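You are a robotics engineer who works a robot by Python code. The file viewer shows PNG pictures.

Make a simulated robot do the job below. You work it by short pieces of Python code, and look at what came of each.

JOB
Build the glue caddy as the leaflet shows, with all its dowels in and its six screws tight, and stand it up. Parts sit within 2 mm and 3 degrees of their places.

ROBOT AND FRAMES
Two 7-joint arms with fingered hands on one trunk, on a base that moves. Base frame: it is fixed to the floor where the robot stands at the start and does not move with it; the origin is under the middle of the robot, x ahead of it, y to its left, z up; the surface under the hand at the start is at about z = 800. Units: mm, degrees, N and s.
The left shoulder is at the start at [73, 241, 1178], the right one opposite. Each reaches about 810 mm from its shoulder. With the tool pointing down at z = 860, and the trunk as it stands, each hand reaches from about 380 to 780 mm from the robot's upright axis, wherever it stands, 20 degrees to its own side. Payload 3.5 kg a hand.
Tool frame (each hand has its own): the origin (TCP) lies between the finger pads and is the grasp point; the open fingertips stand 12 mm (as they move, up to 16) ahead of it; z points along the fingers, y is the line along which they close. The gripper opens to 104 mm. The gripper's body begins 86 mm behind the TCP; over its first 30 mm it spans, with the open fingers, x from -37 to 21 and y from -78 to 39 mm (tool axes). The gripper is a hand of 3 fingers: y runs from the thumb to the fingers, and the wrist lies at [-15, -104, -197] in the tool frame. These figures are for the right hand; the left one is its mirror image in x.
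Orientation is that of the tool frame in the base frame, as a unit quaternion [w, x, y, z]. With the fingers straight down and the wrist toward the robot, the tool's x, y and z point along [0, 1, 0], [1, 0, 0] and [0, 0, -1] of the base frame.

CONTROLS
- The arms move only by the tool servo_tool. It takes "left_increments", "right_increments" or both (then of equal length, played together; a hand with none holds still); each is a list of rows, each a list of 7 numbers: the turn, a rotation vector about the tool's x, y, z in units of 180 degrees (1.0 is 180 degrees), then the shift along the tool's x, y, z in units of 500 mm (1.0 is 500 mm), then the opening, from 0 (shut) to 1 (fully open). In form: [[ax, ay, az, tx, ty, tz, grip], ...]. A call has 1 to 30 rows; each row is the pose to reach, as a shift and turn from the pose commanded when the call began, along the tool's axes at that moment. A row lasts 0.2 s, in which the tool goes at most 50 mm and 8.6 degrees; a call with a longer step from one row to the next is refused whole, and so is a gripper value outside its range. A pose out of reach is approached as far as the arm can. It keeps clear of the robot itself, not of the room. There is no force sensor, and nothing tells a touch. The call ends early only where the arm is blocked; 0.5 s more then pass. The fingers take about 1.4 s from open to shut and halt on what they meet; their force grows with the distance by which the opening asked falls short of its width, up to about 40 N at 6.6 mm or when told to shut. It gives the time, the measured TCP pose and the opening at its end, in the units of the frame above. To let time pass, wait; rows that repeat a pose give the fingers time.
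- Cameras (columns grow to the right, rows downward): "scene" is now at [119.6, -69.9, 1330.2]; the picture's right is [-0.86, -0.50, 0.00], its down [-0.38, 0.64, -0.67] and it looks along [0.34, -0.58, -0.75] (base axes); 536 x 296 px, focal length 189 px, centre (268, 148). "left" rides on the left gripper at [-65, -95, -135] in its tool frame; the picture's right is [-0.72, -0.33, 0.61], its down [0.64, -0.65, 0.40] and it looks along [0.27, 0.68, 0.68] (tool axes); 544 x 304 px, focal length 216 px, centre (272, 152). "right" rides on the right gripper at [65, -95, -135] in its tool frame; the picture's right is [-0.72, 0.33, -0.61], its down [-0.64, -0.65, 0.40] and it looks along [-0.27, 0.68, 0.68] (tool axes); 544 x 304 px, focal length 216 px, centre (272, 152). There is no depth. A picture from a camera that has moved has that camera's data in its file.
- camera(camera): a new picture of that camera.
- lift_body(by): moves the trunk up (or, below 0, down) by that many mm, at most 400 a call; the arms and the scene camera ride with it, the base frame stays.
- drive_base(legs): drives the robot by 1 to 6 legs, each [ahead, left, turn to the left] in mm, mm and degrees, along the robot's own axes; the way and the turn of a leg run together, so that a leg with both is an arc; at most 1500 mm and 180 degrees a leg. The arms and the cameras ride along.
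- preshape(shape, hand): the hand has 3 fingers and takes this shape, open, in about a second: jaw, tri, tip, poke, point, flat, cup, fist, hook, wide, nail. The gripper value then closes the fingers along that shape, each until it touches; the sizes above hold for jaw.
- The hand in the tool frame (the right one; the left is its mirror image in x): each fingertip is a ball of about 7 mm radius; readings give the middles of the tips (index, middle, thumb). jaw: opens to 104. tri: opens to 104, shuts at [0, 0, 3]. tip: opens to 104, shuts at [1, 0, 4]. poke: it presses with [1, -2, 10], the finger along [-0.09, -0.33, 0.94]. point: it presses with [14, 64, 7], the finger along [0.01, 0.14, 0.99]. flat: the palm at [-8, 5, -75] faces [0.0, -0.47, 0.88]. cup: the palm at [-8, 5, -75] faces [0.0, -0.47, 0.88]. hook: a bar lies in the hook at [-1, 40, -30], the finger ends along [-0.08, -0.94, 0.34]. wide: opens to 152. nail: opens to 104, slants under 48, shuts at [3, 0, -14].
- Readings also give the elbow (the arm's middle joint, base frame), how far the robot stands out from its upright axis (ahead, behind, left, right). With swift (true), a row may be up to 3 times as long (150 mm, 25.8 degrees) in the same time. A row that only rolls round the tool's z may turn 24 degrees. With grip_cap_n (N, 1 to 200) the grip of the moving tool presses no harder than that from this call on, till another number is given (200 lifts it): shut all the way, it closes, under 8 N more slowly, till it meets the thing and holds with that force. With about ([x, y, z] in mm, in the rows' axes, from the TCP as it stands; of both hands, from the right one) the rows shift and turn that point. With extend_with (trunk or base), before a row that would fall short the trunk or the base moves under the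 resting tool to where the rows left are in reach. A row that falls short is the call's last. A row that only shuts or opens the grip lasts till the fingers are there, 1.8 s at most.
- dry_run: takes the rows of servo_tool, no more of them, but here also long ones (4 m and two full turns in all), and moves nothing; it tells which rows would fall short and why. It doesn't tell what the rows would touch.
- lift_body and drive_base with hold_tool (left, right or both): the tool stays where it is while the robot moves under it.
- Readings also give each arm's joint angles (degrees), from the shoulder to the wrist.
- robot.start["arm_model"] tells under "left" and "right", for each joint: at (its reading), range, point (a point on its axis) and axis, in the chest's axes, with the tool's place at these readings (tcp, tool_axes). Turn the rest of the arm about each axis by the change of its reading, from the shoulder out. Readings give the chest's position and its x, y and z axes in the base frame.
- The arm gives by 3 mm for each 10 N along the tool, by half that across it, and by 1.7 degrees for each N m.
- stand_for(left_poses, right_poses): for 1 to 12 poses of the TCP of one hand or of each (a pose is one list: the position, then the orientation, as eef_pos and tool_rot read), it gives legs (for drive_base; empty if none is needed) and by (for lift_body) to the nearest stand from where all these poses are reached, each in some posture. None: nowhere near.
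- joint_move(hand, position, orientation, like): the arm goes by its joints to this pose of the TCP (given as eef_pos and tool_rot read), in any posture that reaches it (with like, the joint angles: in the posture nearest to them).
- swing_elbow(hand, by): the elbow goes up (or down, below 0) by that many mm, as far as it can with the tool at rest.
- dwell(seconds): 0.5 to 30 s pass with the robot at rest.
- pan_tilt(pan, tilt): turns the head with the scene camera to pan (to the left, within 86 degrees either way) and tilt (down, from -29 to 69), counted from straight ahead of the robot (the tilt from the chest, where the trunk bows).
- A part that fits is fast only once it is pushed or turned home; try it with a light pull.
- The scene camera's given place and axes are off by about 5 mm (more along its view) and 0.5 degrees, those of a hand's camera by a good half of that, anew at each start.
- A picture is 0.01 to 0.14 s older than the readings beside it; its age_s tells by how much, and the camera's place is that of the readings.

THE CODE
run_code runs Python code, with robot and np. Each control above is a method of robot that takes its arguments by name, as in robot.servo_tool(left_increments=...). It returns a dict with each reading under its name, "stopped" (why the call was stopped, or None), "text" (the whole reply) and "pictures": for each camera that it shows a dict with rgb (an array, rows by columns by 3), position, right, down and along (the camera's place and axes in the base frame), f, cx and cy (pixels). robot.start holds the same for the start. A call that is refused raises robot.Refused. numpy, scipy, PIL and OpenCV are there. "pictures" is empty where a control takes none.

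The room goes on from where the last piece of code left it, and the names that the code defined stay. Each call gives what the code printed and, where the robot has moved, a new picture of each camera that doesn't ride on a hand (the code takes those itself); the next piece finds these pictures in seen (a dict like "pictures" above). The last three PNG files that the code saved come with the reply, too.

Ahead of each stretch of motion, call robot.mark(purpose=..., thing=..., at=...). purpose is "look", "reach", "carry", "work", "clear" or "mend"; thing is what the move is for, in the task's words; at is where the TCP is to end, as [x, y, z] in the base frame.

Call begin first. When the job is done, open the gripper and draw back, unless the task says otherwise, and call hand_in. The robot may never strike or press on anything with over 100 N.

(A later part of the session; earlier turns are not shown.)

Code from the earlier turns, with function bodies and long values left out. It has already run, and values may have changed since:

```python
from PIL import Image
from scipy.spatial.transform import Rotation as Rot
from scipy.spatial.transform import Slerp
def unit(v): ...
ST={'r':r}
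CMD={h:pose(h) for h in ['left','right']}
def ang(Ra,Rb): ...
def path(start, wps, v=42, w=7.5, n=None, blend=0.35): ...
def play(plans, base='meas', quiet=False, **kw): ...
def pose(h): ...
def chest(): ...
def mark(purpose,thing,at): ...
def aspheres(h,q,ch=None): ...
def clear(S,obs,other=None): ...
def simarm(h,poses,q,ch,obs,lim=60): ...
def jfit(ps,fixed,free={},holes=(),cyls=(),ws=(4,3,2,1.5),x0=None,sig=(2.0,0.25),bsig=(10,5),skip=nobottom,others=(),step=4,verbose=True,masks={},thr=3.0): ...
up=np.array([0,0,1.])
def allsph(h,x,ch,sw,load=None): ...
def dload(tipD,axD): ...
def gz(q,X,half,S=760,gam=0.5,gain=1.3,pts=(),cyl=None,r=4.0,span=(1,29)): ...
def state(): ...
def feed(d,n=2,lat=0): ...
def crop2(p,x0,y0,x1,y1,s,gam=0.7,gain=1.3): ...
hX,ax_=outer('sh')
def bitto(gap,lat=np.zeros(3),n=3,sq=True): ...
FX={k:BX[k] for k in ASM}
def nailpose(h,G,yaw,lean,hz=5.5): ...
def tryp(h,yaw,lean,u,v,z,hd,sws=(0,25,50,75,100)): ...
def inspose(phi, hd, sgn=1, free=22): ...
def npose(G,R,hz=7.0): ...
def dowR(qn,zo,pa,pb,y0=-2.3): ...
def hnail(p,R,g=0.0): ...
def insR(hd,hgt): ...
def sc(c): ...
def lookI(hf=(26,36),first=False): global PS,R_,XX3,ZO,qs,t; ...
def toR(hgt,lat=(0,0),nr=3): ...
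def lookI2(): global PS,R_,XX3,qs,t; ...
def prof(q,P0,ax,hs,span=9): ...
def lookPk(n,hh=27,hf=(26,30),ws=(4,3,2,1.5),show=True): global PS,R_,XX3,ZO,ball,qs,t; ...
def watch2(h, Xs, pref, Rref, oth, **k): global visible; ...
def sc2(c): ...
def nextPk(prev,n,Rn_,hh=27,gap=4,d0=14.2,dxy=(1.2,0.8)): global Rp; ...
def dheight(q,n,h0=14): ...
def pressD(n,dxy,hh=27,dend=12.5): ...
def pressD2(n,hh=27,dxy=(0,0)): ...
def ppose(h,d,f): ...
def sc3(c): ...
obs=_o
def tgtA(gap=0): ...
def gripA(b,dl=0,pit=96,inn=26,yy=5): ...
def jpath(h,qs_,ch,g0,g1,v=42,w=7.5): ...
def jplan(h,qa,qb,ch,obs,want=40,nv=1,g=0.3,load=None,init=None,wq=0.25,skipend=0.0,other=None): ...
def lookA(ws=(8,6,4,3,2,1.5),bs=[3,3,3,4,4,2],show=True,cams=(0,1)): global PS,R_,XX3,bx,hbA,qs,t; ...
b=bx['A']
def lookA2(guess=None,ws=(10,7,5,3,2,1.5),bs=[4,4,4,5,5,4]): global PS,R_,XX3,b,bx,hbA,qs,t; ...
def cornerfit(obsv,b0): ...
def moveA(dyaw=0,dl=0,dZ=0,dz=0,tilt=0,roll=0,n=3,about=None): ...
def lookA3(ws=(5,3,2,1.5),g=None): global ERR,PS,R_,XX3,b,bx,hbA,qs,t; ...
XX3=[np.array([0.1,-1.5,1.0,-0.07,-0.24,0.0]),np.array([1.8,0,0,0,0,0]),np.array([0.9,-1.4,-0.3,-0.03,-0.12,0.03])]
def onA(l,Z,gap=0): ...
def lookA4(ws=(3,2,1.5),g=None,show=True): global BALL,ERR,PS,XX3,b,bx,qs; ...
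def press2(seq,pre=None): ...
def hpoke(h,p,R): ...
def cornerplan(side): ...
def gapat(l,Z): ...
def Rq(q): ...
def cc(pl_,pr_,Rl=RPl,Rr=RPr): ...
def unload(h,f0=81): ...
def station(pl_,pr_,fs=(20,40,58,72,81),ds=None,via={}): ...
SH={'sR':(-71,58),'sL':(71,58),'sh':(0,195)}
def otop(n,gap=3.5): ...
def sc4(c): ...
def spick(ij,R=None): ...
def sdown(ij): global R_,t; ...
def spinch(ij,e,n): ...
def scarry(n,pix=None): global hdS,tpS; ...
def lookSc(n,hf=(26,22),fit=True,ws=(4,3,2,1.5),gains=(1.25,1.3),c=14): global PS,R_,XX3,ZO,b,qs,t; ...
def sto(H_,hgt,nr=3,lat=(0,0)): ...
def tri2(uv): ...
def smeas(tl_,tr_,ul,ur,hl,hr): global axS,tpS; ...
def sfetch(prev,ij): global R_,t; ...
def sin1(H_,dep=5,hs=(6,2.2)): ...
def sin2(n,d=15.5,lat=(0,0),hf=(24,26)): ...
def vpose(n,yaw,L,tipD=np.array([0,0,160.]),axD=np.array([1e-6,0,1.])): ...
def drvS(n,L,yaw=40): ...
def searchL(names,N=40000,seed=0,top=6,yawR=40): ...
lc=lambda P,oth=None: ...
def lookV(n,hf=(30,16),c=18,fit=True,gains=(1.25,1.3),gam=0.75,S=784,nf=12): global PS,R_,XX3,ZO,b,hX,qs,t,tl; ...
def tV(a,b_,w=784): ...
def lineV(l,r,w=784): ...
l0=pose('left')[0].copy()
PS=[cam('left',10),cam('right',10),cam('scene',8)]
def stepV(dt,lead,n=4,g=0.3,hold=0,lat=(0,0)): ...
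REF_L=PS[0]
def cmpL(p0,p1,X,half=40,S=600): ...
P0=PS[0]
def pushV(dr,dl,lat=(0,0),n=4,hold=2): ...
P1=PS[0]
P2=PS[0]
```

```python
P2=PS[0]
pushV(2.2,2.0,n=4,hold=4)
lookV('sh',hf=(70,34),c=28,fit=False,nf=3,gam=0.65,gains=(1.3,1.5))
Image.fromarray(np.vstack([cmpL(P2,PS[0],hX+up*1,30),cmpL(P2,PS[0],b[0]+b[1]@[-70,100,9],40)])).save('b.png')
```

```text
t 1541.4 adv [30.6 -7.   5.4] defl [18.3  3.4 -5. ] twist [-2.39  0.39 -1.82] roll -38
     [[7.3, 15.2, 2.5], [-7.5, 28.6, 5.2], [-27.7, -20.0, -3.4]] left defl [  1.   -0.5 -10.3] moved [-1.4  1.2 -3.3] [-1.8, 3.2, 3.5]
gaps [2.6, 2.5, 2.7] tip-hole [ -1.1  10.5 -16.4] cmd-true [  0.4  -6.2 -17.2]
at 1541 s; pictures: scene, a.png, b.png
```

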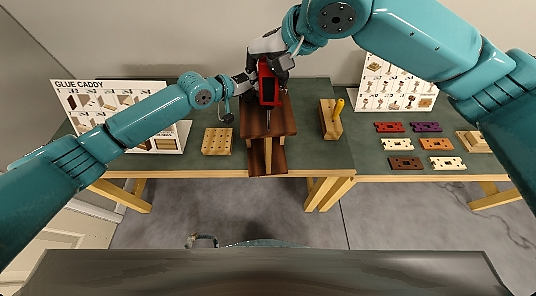

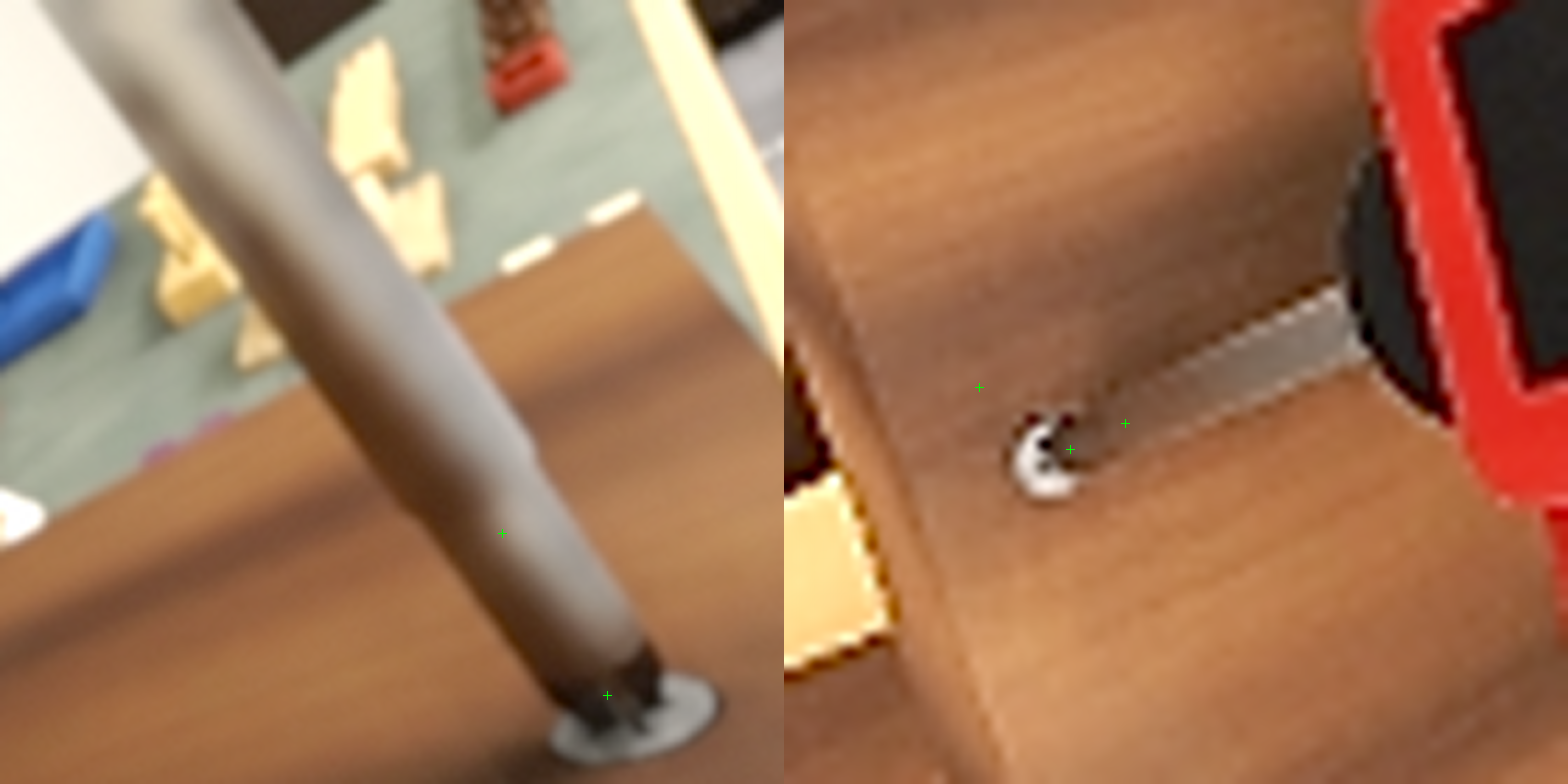

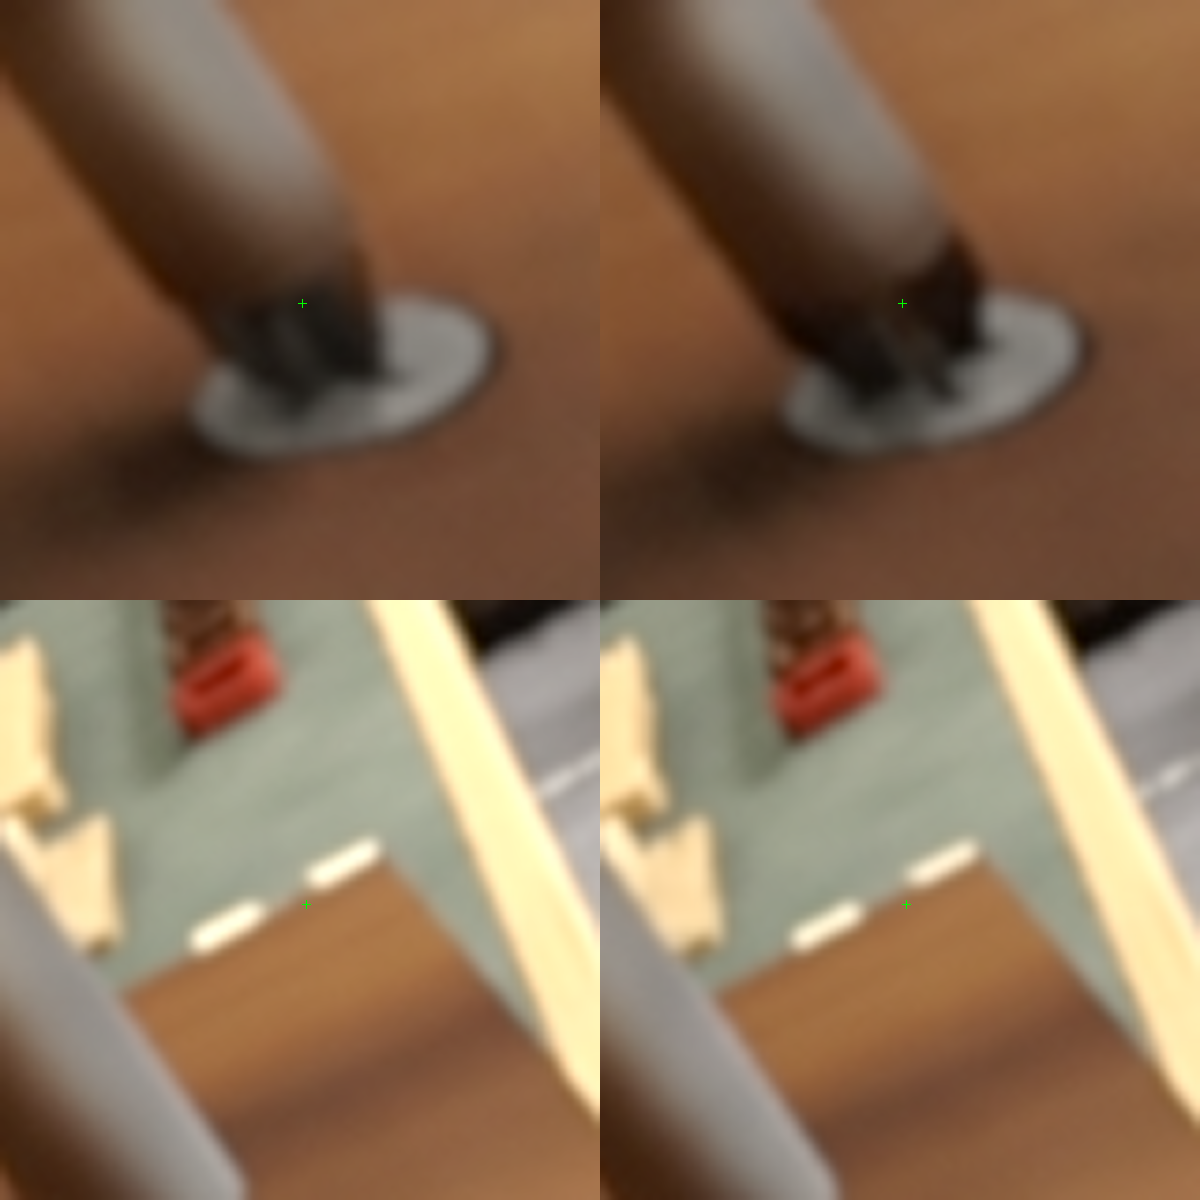

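```python
lookV('sh',hf=(70,34),c=28,fit=False,nf=10,gam=0.65,gains=(1.3,1.5)); print(ST['r']['t'])
qs2,bx=jfit(PS,FX,{'A':b},holes=[],ws=(4,3,2,1.5),x0=XX3,sig=(2,0.15),bsig={'A':[1,1,3,1.5,1.5,0.3]},verbose=True); b_=b; b=bx['A']; print([round(float(gapat(*SH[k])),1) for k in SH]); b=b_
Image.fromarray(np.vstack([cmpL(REF_L,PS[0],otop('sL')+up*7,22),cmpL(REF_L,PS[0],otop('sR')+up*7,16)])).save('b.png')
```

```text
gaps [2.6, 2.5, 2.7] tip-hole [ -1.1  10.5 -16.4] cmd-true [  0.4  -6.2 -17.2]
1541.4
left [-1.71  1.16  1.92 -0.02 -0.08  0.  ] [(88, 0.08), 0, 0]
right [ 0.81 -0.45  0.51  0.07  0.32 -0.08] [(161, 0.11), 0, 0]
scene [-0.36 -1.26  1.05  0.11 -0.03 -0.  ] [(121, 0.21), 0, 0]
A sd [0.42 0.33 0.99 0.18 0.18 0.12]
[0.9, 1.2, -0.8]
at 1541 s; pictures: a.png, b.png
```

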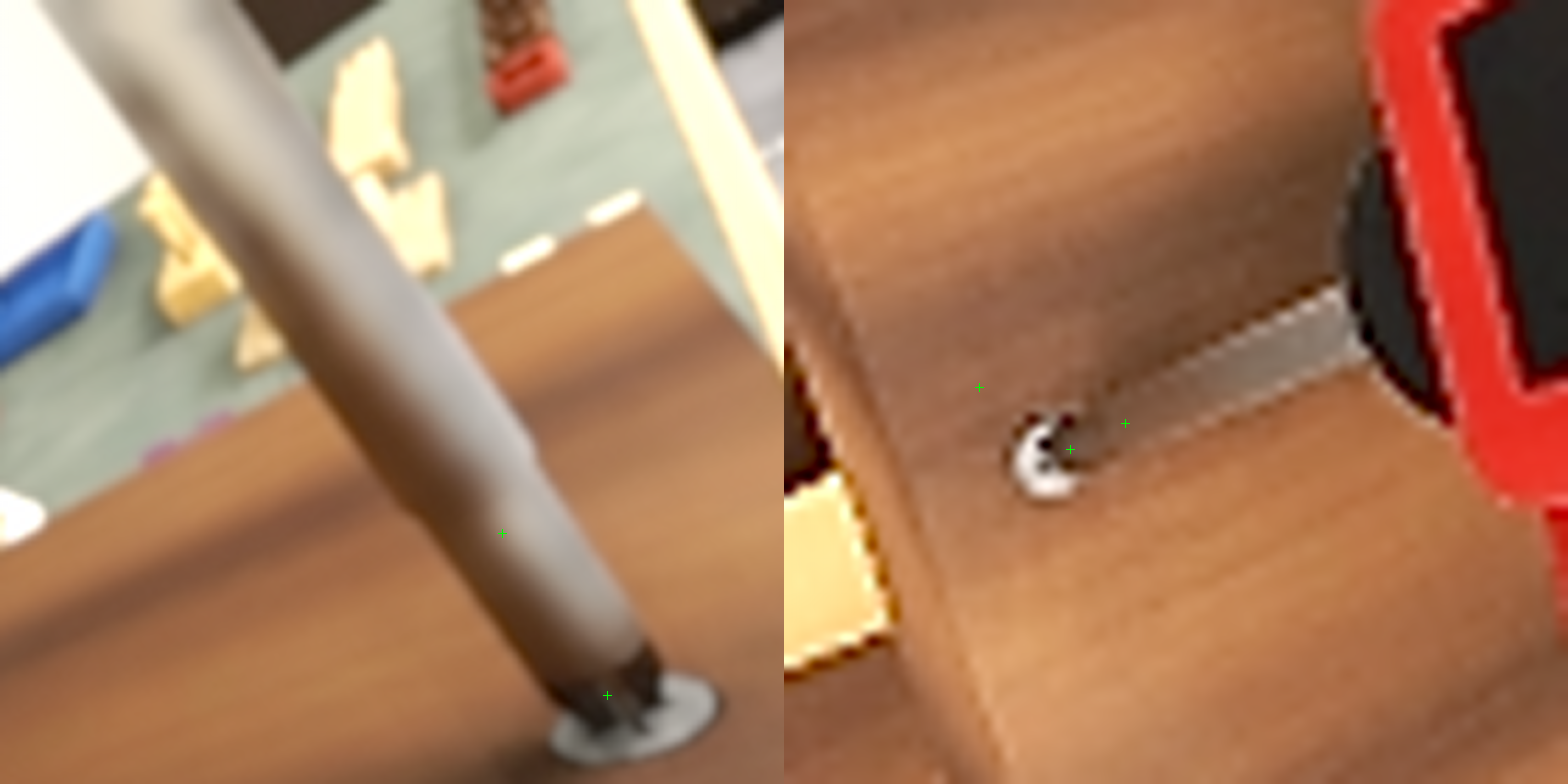

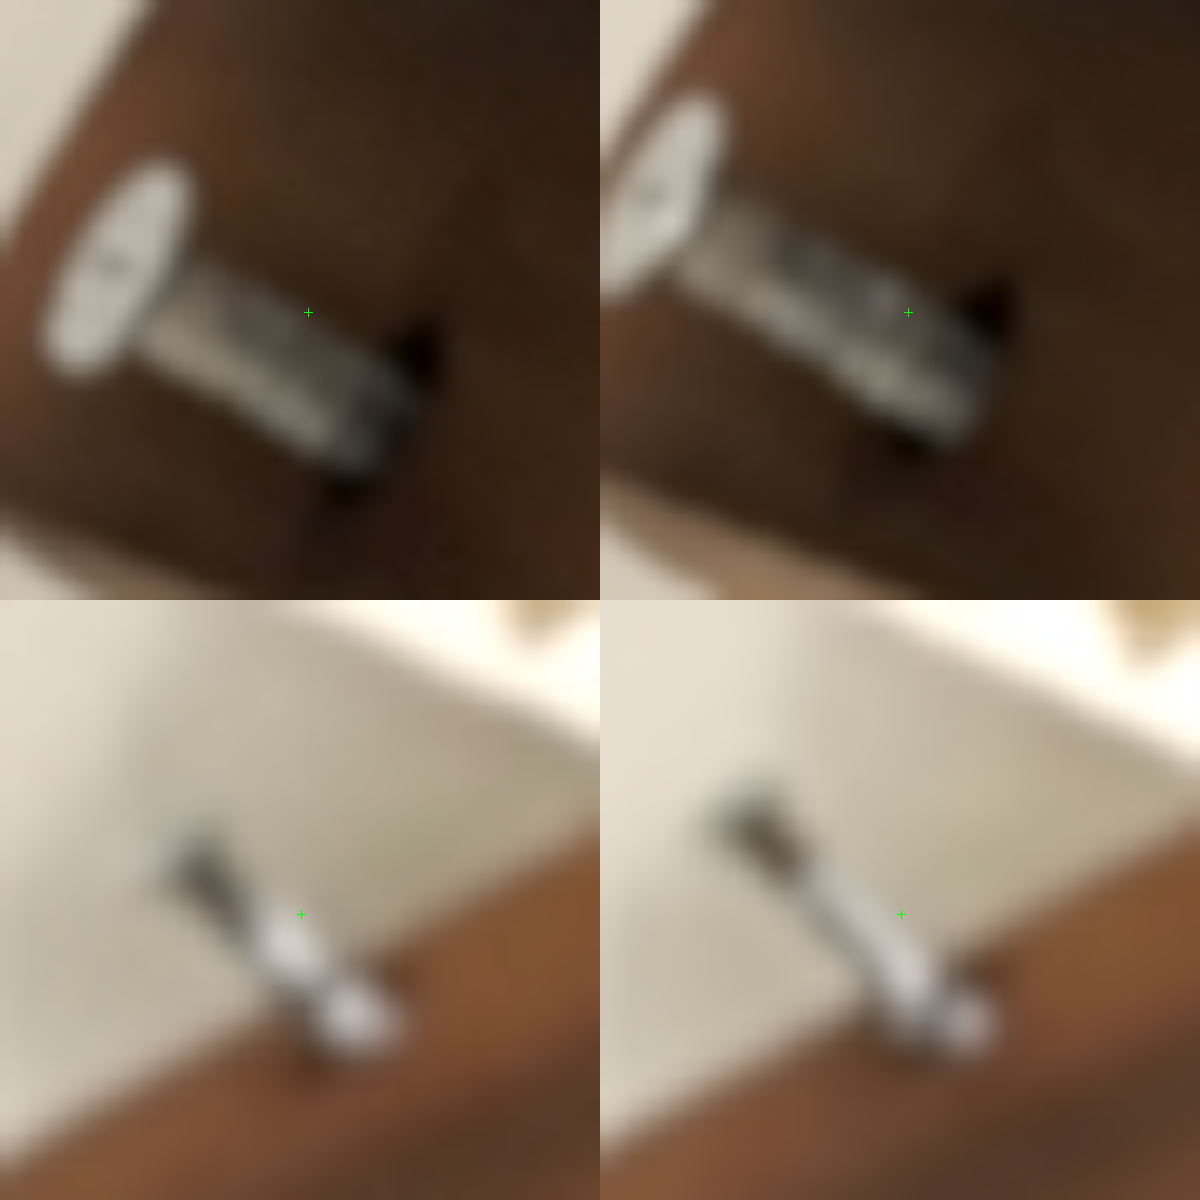

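```python
b=bx['A']; XX3=[q['x'] for q in qs2]; qs=qs2; t,R_=qs[1]['tcp']; hX=b[0]+b[1]@[0,90,9]
tp_,d_=lineV([(150,50),(635,722)],[(1355,325),(1052,460)])
tipD=R_.T@(tp_+d_*2.5-t); axD=R_.T@d_; print(tipD,axD); ld=dload(tipD,axD)
obs['A']=b; obs.pop('ssh',None)
pr,Rr=CMD['right']; pm=pose('right')[0]
p1,R1=vpose('sR',50,14.5+17,tipD,axD); print(p1,pm,pr,ang(R1,Rr))
PR=[(pr+up*9,Rr,0),(pr+up*19+[-1,2,0],Rr,0),(pr+up*34+[-1,2,0],Rr,0)]; PR+=path(PR[-1],[((pr+p1)/2*[1,1,0]+[0,0,p1[2]+4],Slerp([0,1],Rot.from_matrix([Rr,R1]))(0.5).as_matrix(),0),(p1,R1,0)],v=32)
othL=np.vstack([hpoke('left',*pose('left')),aspheres('left',np.array(ST['r']['left_joint angles']),chest())]); print(lc(PR,othL)); simarm('right',PR,np.array(ST['r']['right_joint angles']),chest(),obs)
print([round(clear(np.c_[x[0]+ld[:,:3]@x[1].T,ld[:,3]],{},othL)['other']) for x in PR],[round(clear(allsph('right',x,chest(),80)[0],{},othL)['other']) for x in PR])
```

```text
dir [-0.03  0.01 -1.  ] tip-hole [ 0.1 -0.6 -0.4] tool [ -9.7  -7.3 147.6] [ 0.02 -0.06  1.  ]
[ -9.7   -7.4  150.06] [ 0.02 -0.06  1.  ]
[ 512.49 -432.66 1271.26] [ 372.3  -376.92 1232.9 ] [ 375.69 -381.92 1214.6 ] 10.77384509150534
[-11, -5, 10, 16, 26, 33, 34, 12, 8]
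 n 9 err 0.0 jm 29 [ 84.  21. -59.  78.  74. -75.   0.] sw 63 elbow [ 265. -709. 1351.] {}
[58, 60, 64, 64, 54, 47, 42, 44, 47] [64, 70, 77, 81, 82, 84, 84, 87, 91]
at 1541 s; pictures: none, as the robot has not moved
```

```python
p1_,R1_=CMD['left']; hd=unit(R1_[:,1]*[1,1,0])
PL=[(p1_+(up+hd*0.1)*4.0*min(1,(k+1)/2),R1_,0) for k in range(len(PR))]
mark('reach','screw',p1)
r=play({'right':PR,'left':PL},'cmd'); print('short' in r['text'],ST['r']['right_fingertips'])
lookV('sR',hf=(26,24),c=24); print(b[0])
Image.fromarray(np.hstack([gz(qs[0],b[0]+b[1]@[0,90,9],26,S=500,gam=0.75,gain=1.2)[0],gz(qs[0],otop('sL')+up*7,26,S=500,gam=0.75,gain=1.2)[0]])).save('b.png')
```

```text
right p [ 511.75 -431.95 1269.4 ] z [ 0.05  0.03 -1.  ] y [0.64 0.77 0.05] open 25.6 cmd-meas [ 0.74 -0.71  1.86] 0.28 q [83.3, 21.6, -59.8, 78.5, 73.8, -74.5, 1.0]
left p [ 507.94 -374.52 1093.  ] z [ 0.32 -0.4  -0.86] y [ 0.54 -0.67  0.51] open 0.0 cmd-meas [-1.69  0.63 -6.03] 0.67 q [51.0, 28.3, -61.7, 87.6, 58.2, -26.2, -3.9]
t 1544.5 stopped None
False [[5.5, 16.2, 3.1], [-9.3, 26.8, 5.2], [-28.1, -21.4, -4.1]]
gaps [0.4, 1.1, -1.4] tip-hole [ 1.8  0.8 32.4] cmd-true [-2.1 -1.4  2.3]
[ 469.17 -373.87 1077.2 ]
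at 1544 s; pictures: scene, a.png, b.png
```

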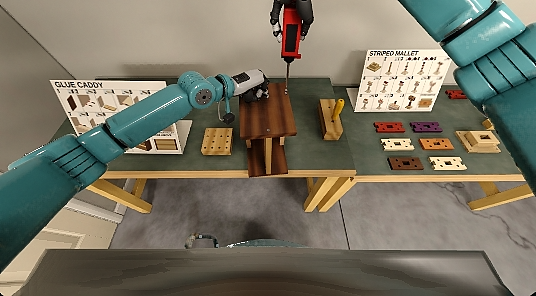

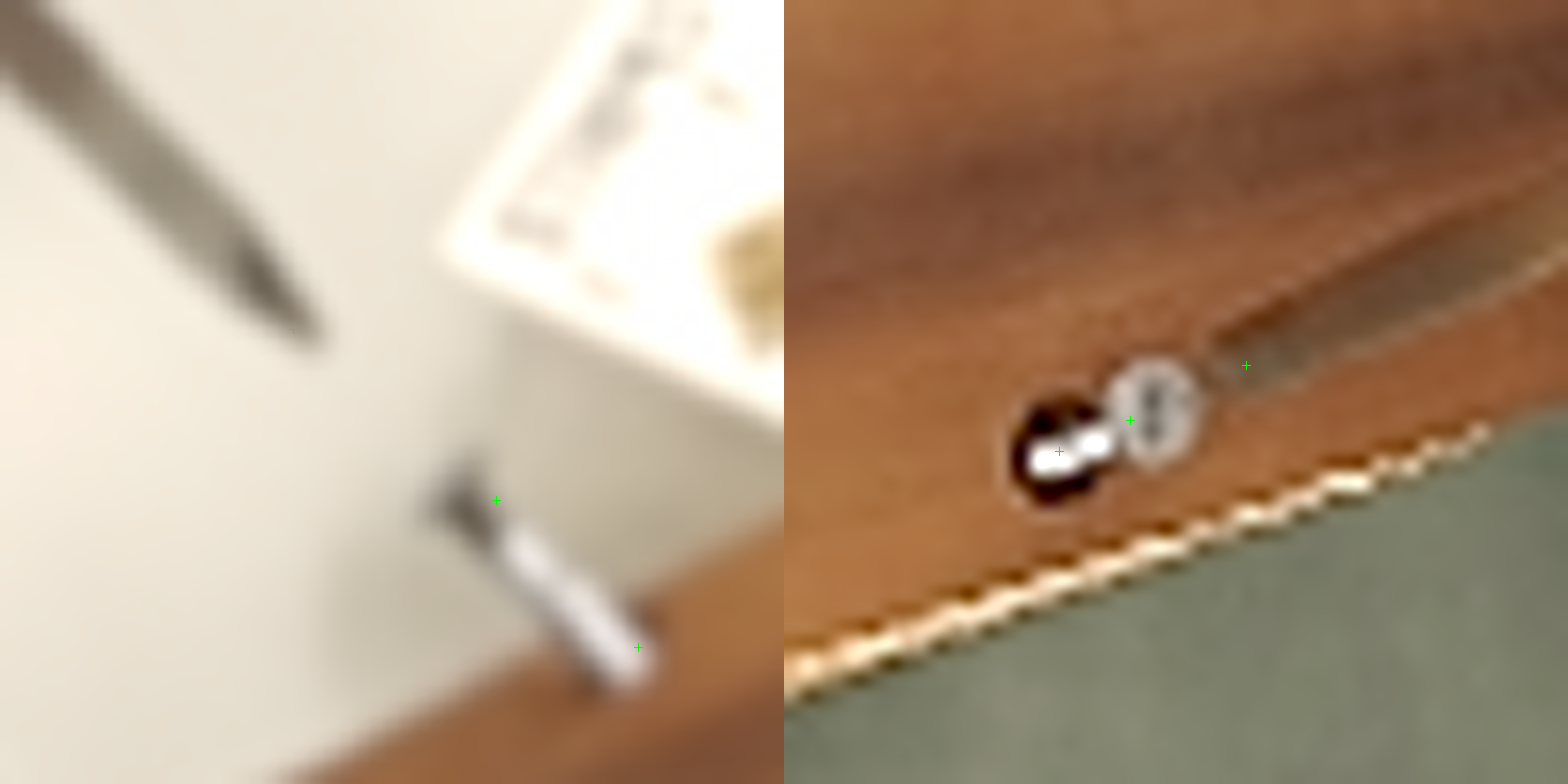

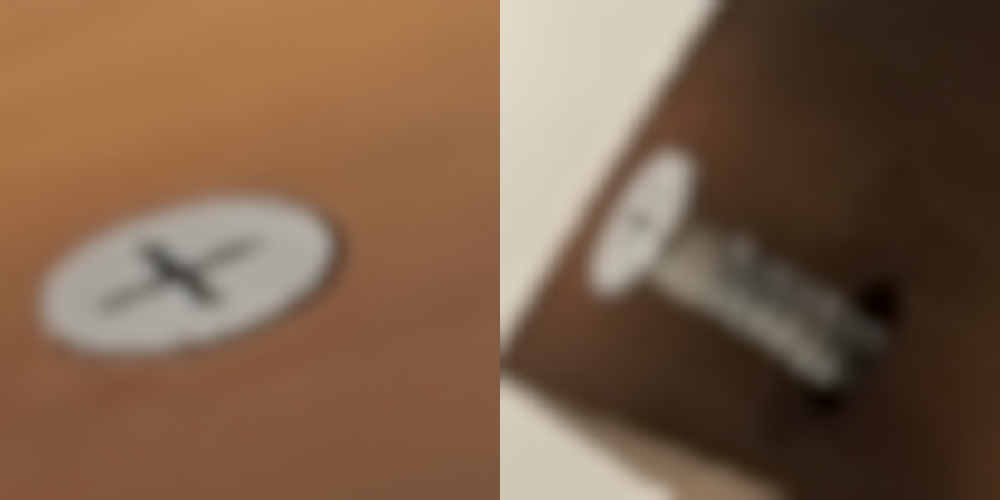

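```python
Xh=tV((447,484),(1153,411)); print('head-hole',(Xh-hX).round(1),Xh.round(1),'hole',(tV((615,655),(1062,451))-hX).round(1))
tp_,d_=lineV([(15,45),(322,348)],[(1568,212),(1222,378)])
tipD=R_.T@(tp_-t); axD=unit(R_.T@d_+axD); print(tipD,axD)
mark('work','screw',vpose('sR',50,-4,tipD,axD)[0])
bitto(3)
lookV('sR',hf=(18,18),c=22,fit=False)
```

```text
head-hole [ 1.1  0.5 17.3] [ 524.3 -439.2 1103.9] hole [0.7 0.4 0.4]
dir [-0.01 -0.02 -1.  ] tip-hole [ 1.3  0.5 30.1] tool [ -9.5  -8.  152.3] [ 0.02 -0.08  1.  ]
[ -9.47  -8.03 152.29] [ 0.02 -0.07  1.  ]
move [ 9.8 -0.9 -2. ]
right p [ 511.68 -435.31 1259.7 ] z [ 0.05  0.05 -1.  ] y [0.64 0.76 0.07] open 25.4 cmd-meas [-0.08  0.69  1.76] 0.23 q [81.6, 22.7, -59.4, 79.7, 73.8, -73.1, 0.9]
t 1545.5 stopped None
[-1.8 -0.1  0.7] [[2.8, 16.2, 1.5], [-9.7, 25.1, 4.1], [-30.8, -21.3, -5.0]]
gaps [0.4, 1.1, -1.4] tip-hole [-0.1  2.  22.7] cmd-true [-1.8 -1.8 -0.2]
at 1546 s; pictures: scene, a.png
```

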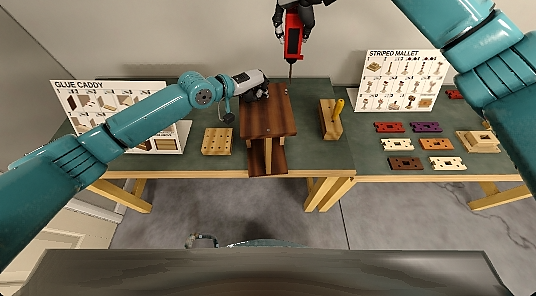

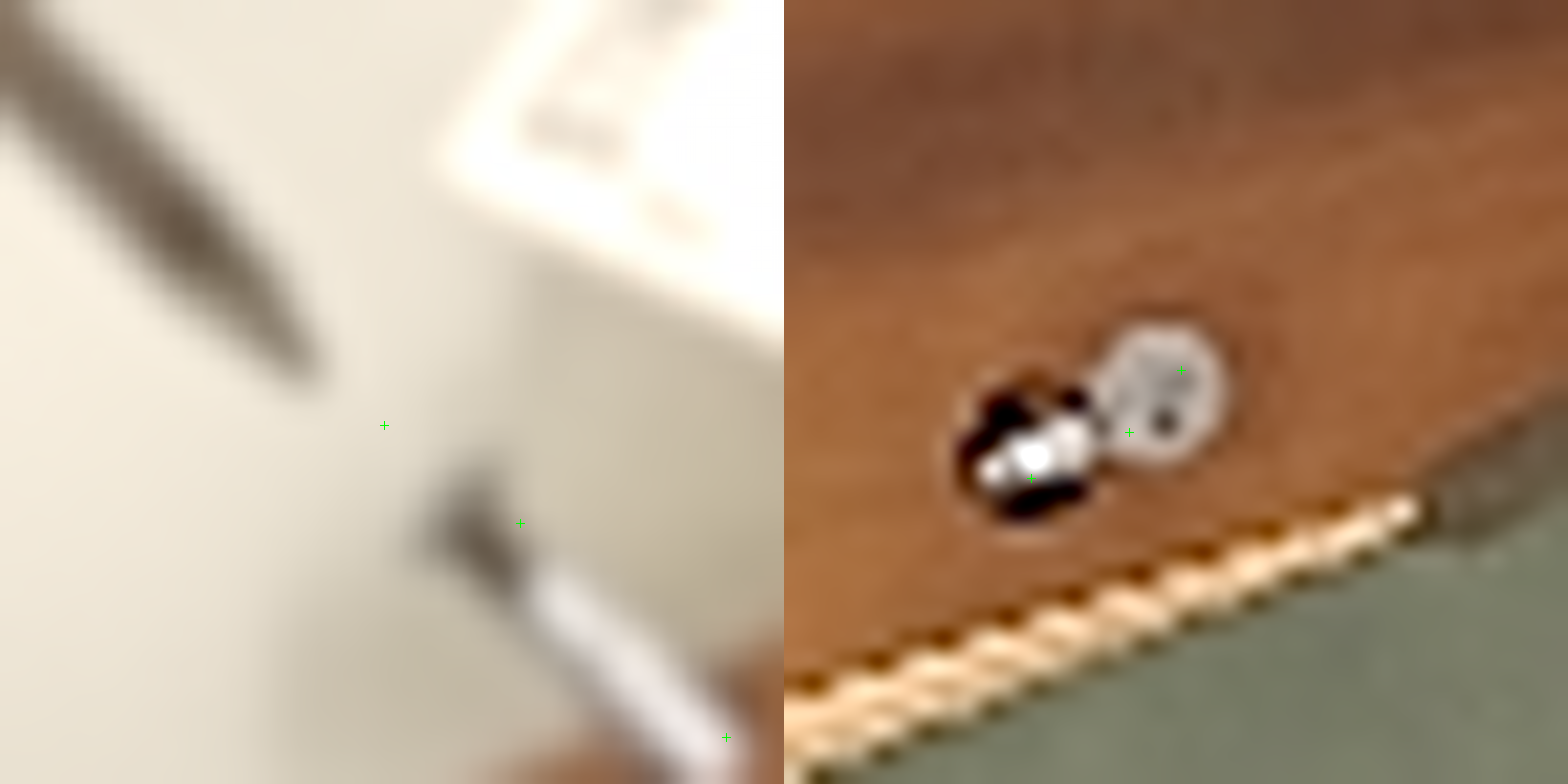

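```python
lookV('sR',hf=(44,40),c=40,fit=False,gam=0.7); print(robot.camera(camera='right').keys())
Image.fromarray(np.hstack([crop2(PS[1],150,80,400,290,3,0.7,1.2),crop2(PS[2],250,0,334,110,630/110,0.7,1.1)[:630]])).save('b.png')
Image.fromarray(crop2(PS[0],0,0,544,304,2,0.7,1.1)).save('c.png')
```

```text
gaps [0.4, 1.1, -1.4] tip-hole [-0.1  2.  22.7] cmd-true [-1.8 -1.8 -0.2]
dict_keys(['stopped', 'text', 'taken', 'pictures'])
at 1546 s; pictures: a.png, b.png, c.png
```

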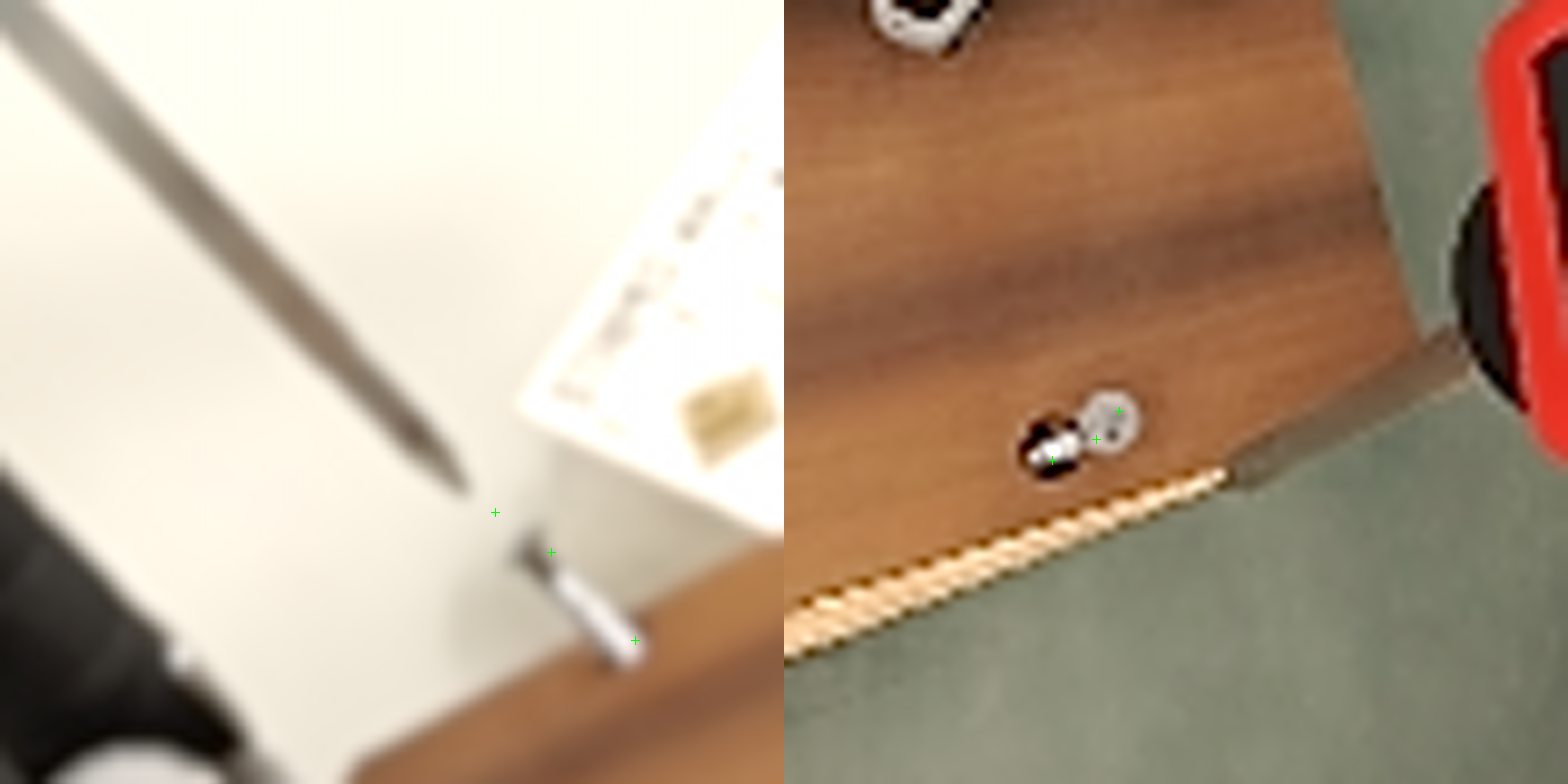

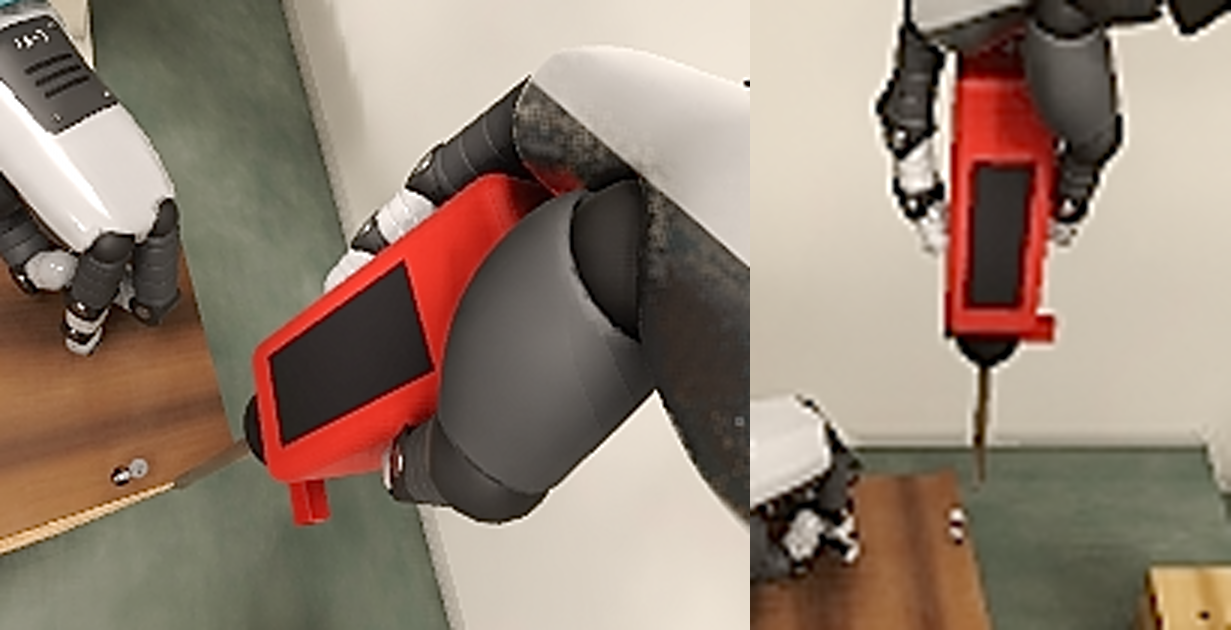

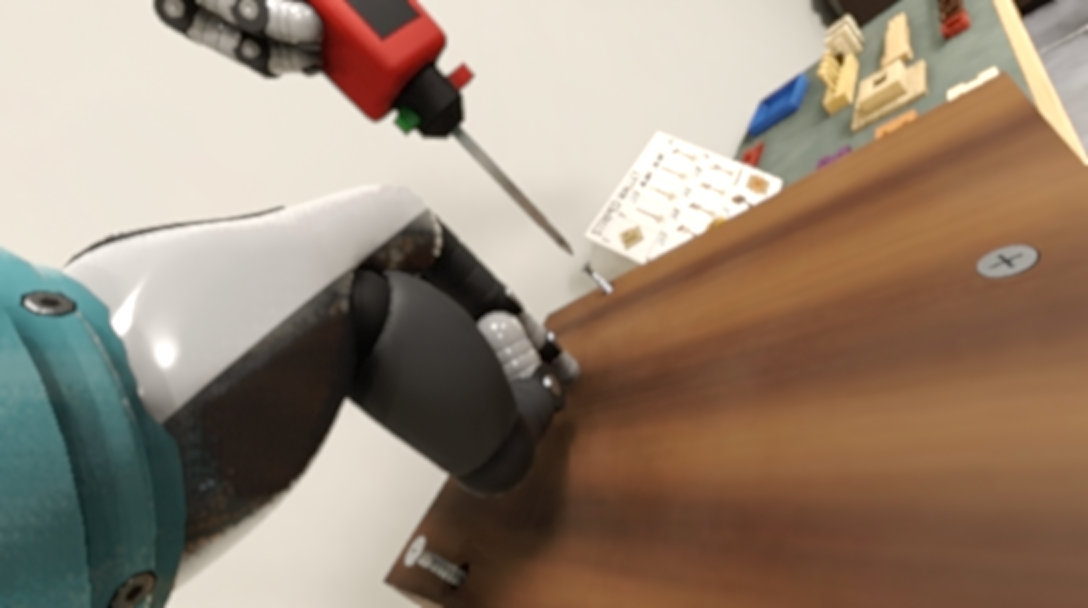

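```python
Xh=tV((523,543),(1110,422)); print('head-hole',(Xh-hX).round(1),Xh.round(1))
tp_,d_=lineV([(10,10),(468,492)],[(1470,349),(1232,474)])
tipD=R_.T@(tp_-t); f_=np.array(ST['r']['right_fingertips']); cb=(f_[:2].mean(0)+f_[2])/2; print(unit(tipD-cb),R_.T@d_)
axD=unit(R_.T@d_+unit(tipD-cb)); print(tipD,axD)
bitto(3.5,n=4)
lookV('sR',hf=(24,24),c=24,fit=False)
```

```text
head-hole [ 0.8  1.4 17.7] [ 523.9 -438.3 1104.3]
dir [ 0.05 -0.03 -1.  ] tip-hole [12.6 -8.8 23.1] tool [-26.2  -8.1 152. ] [-0.05 -0.06  1.  ]
[-0.06 -0.05  1.  ] [-0.05 -0.06  1.  ]
[-26.21  -8.05 151.98] [-0.06 -0.06  1.  ]
move [ 0.5 -3.3  5.5]
right p [ 507.06 -429.07 1260.1 ] z [-0.    0.07 -1.  ] y [0.65 0.76 0.05] open 25.4 cmd-meas [ 1.23 -0.06  0.84] 0.27 q [81.5, 21.6, -58.6, 77.8, 76.0, -74.1, 1.0]
t 1546.6 stopped None
[-0.8  1.2 -0.1] [[2.8, 16.2, 1.5], [-9.7, 25.1, 4.1], [-30.8, -21.3, -5.0]]
gaps [0.4, 1.1, -1.4] tip-hole [ 1.2  2.3 20.3] cmd-true [-1.2 -3.   0.7]
at 1547 s; pictures: scene, a.png
```

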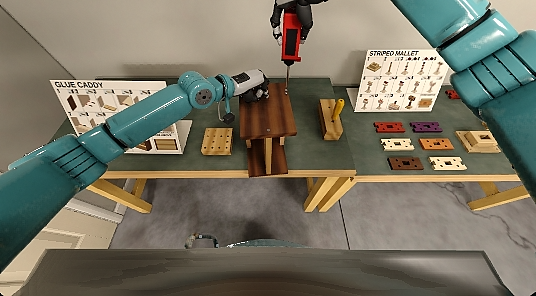

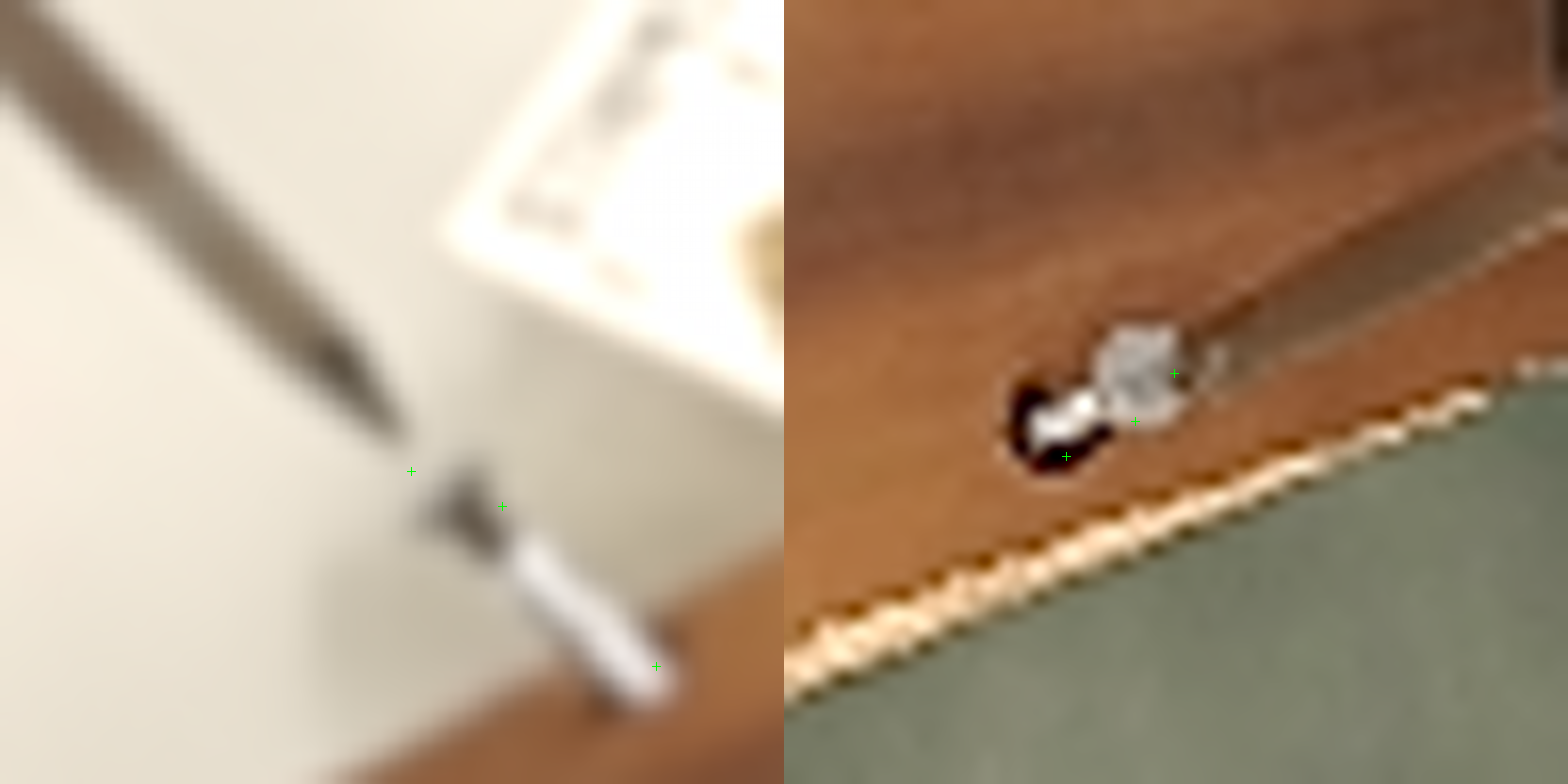

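```python
def offV(hl,hr,l,r):
    Xh_=tV(hl,hr); tp,d=lineV(l,r); o=tp+d*(Xh_[2]-tp[2])/d[2]-Xh_; print('bit-head',o[:2].round(2),'gap',round(tp[2]-Xh_[2],1)); return o*[1,1,0],tp[2]-Xh_[2]
o,gp=offV((446,490),(1143,377),[(20,45),(403,437)],[(1568,180),(1240,357)])
m0=pose('right')[0].copy()
feed(gp-0.6,n=3,lat=-o); print(ST['r']['right_fingertips'])
lookV('sR',hf=(20,20),c=22,fit=False,nf=16)
```

```text
dir [ 0.01 -0.01 -1.  ] tip-hole [ 1.1  0.9 22. ] tool [-26.9  -9.1 150.2] [-0.06 -0.06  1.  ]
bit-head [ 1.53 -1.88] gap 3.8
t 1547.5 adv [ 3.3 -1.   2.8] defl [-1.   0.7 -1. ] twist [-0.01 -0.31  0.01] roll -39
[[8.2, 14.3, 2.1], [-7.4, 25.4, 4.5], [-27.5, -21.1, -4.8]]
gaps [0.4, 1.1, -1.4] tip-hole [ 0.2  3.  17.8] cmd-true [-1.6 -2.2  0.1]
at 1548 s; pictures: scene, a.png
```

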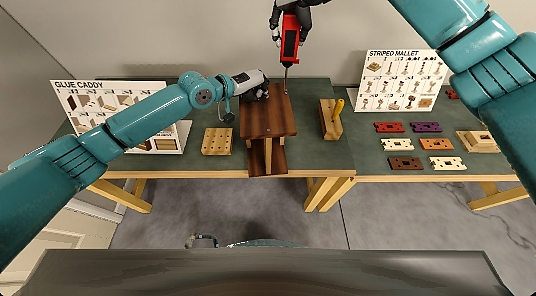

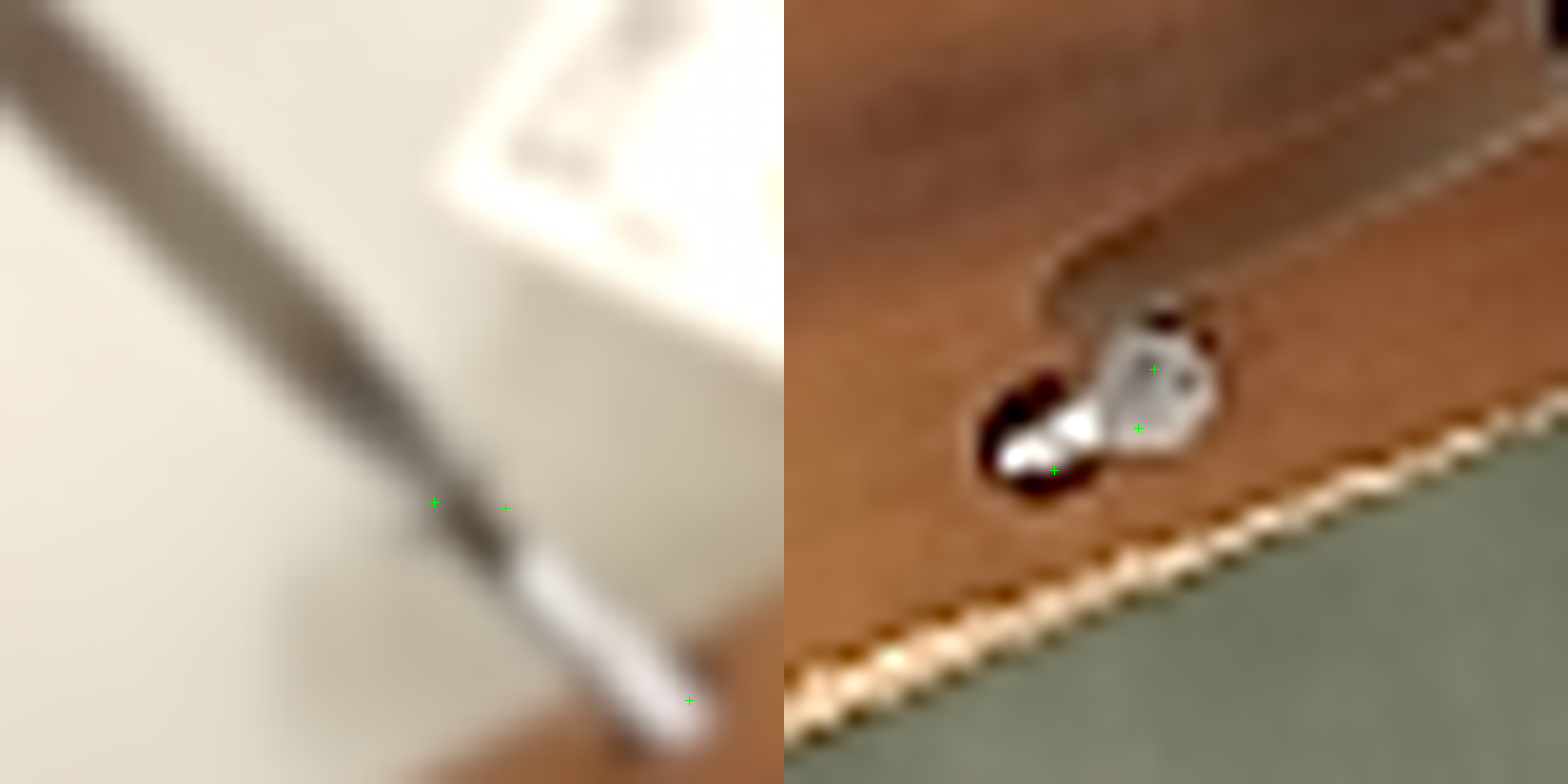

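```python
o,gp=offV((447,497),(1155,388),[(20,50),(440,480)],[(1540,75),(1075,305)])
mark('mend','screw',CMD['right'][0])
pc,Rc=CMD['right']; play({'right':[(pc+up*4.5,Rc,0),(pc+up*4.5-o*0.5,Rc,0),(pc+up*4-o*0.85,Rc,0)]},'cmd',quiet=True); state(); print(ST['r']['right_fingertips'])
lookV('sR',hf=(24,24),c=24,fit=False,nf=12)
```

```text
dir [-0.02  0.01 -1.  ] tip-hole [-6.2  7.6 20.4] tool [-18.3  -8.6 149.8] [-0.02 -0.06  1.  ]
bit-head [-6.58  5.6 ] gap 3.0
t 1548.4 adv [-0.4  4.1 -1.9] defl [-1.3  1.2 -1. ] twist [-0.05 -0.15 -0.09] roll -39
[[8.2, 14.3, 2.1], [-7.4, 25.4, 4.5], [-27.5, -21.1, -4.8]]
gaps [0.4, 1.1, -1.4] tip-hole [ 6.2 -1.3 21.6] cmd-true [-2.  -2.5  0.3]
at 1548 s; pictures: scene, a.png
```

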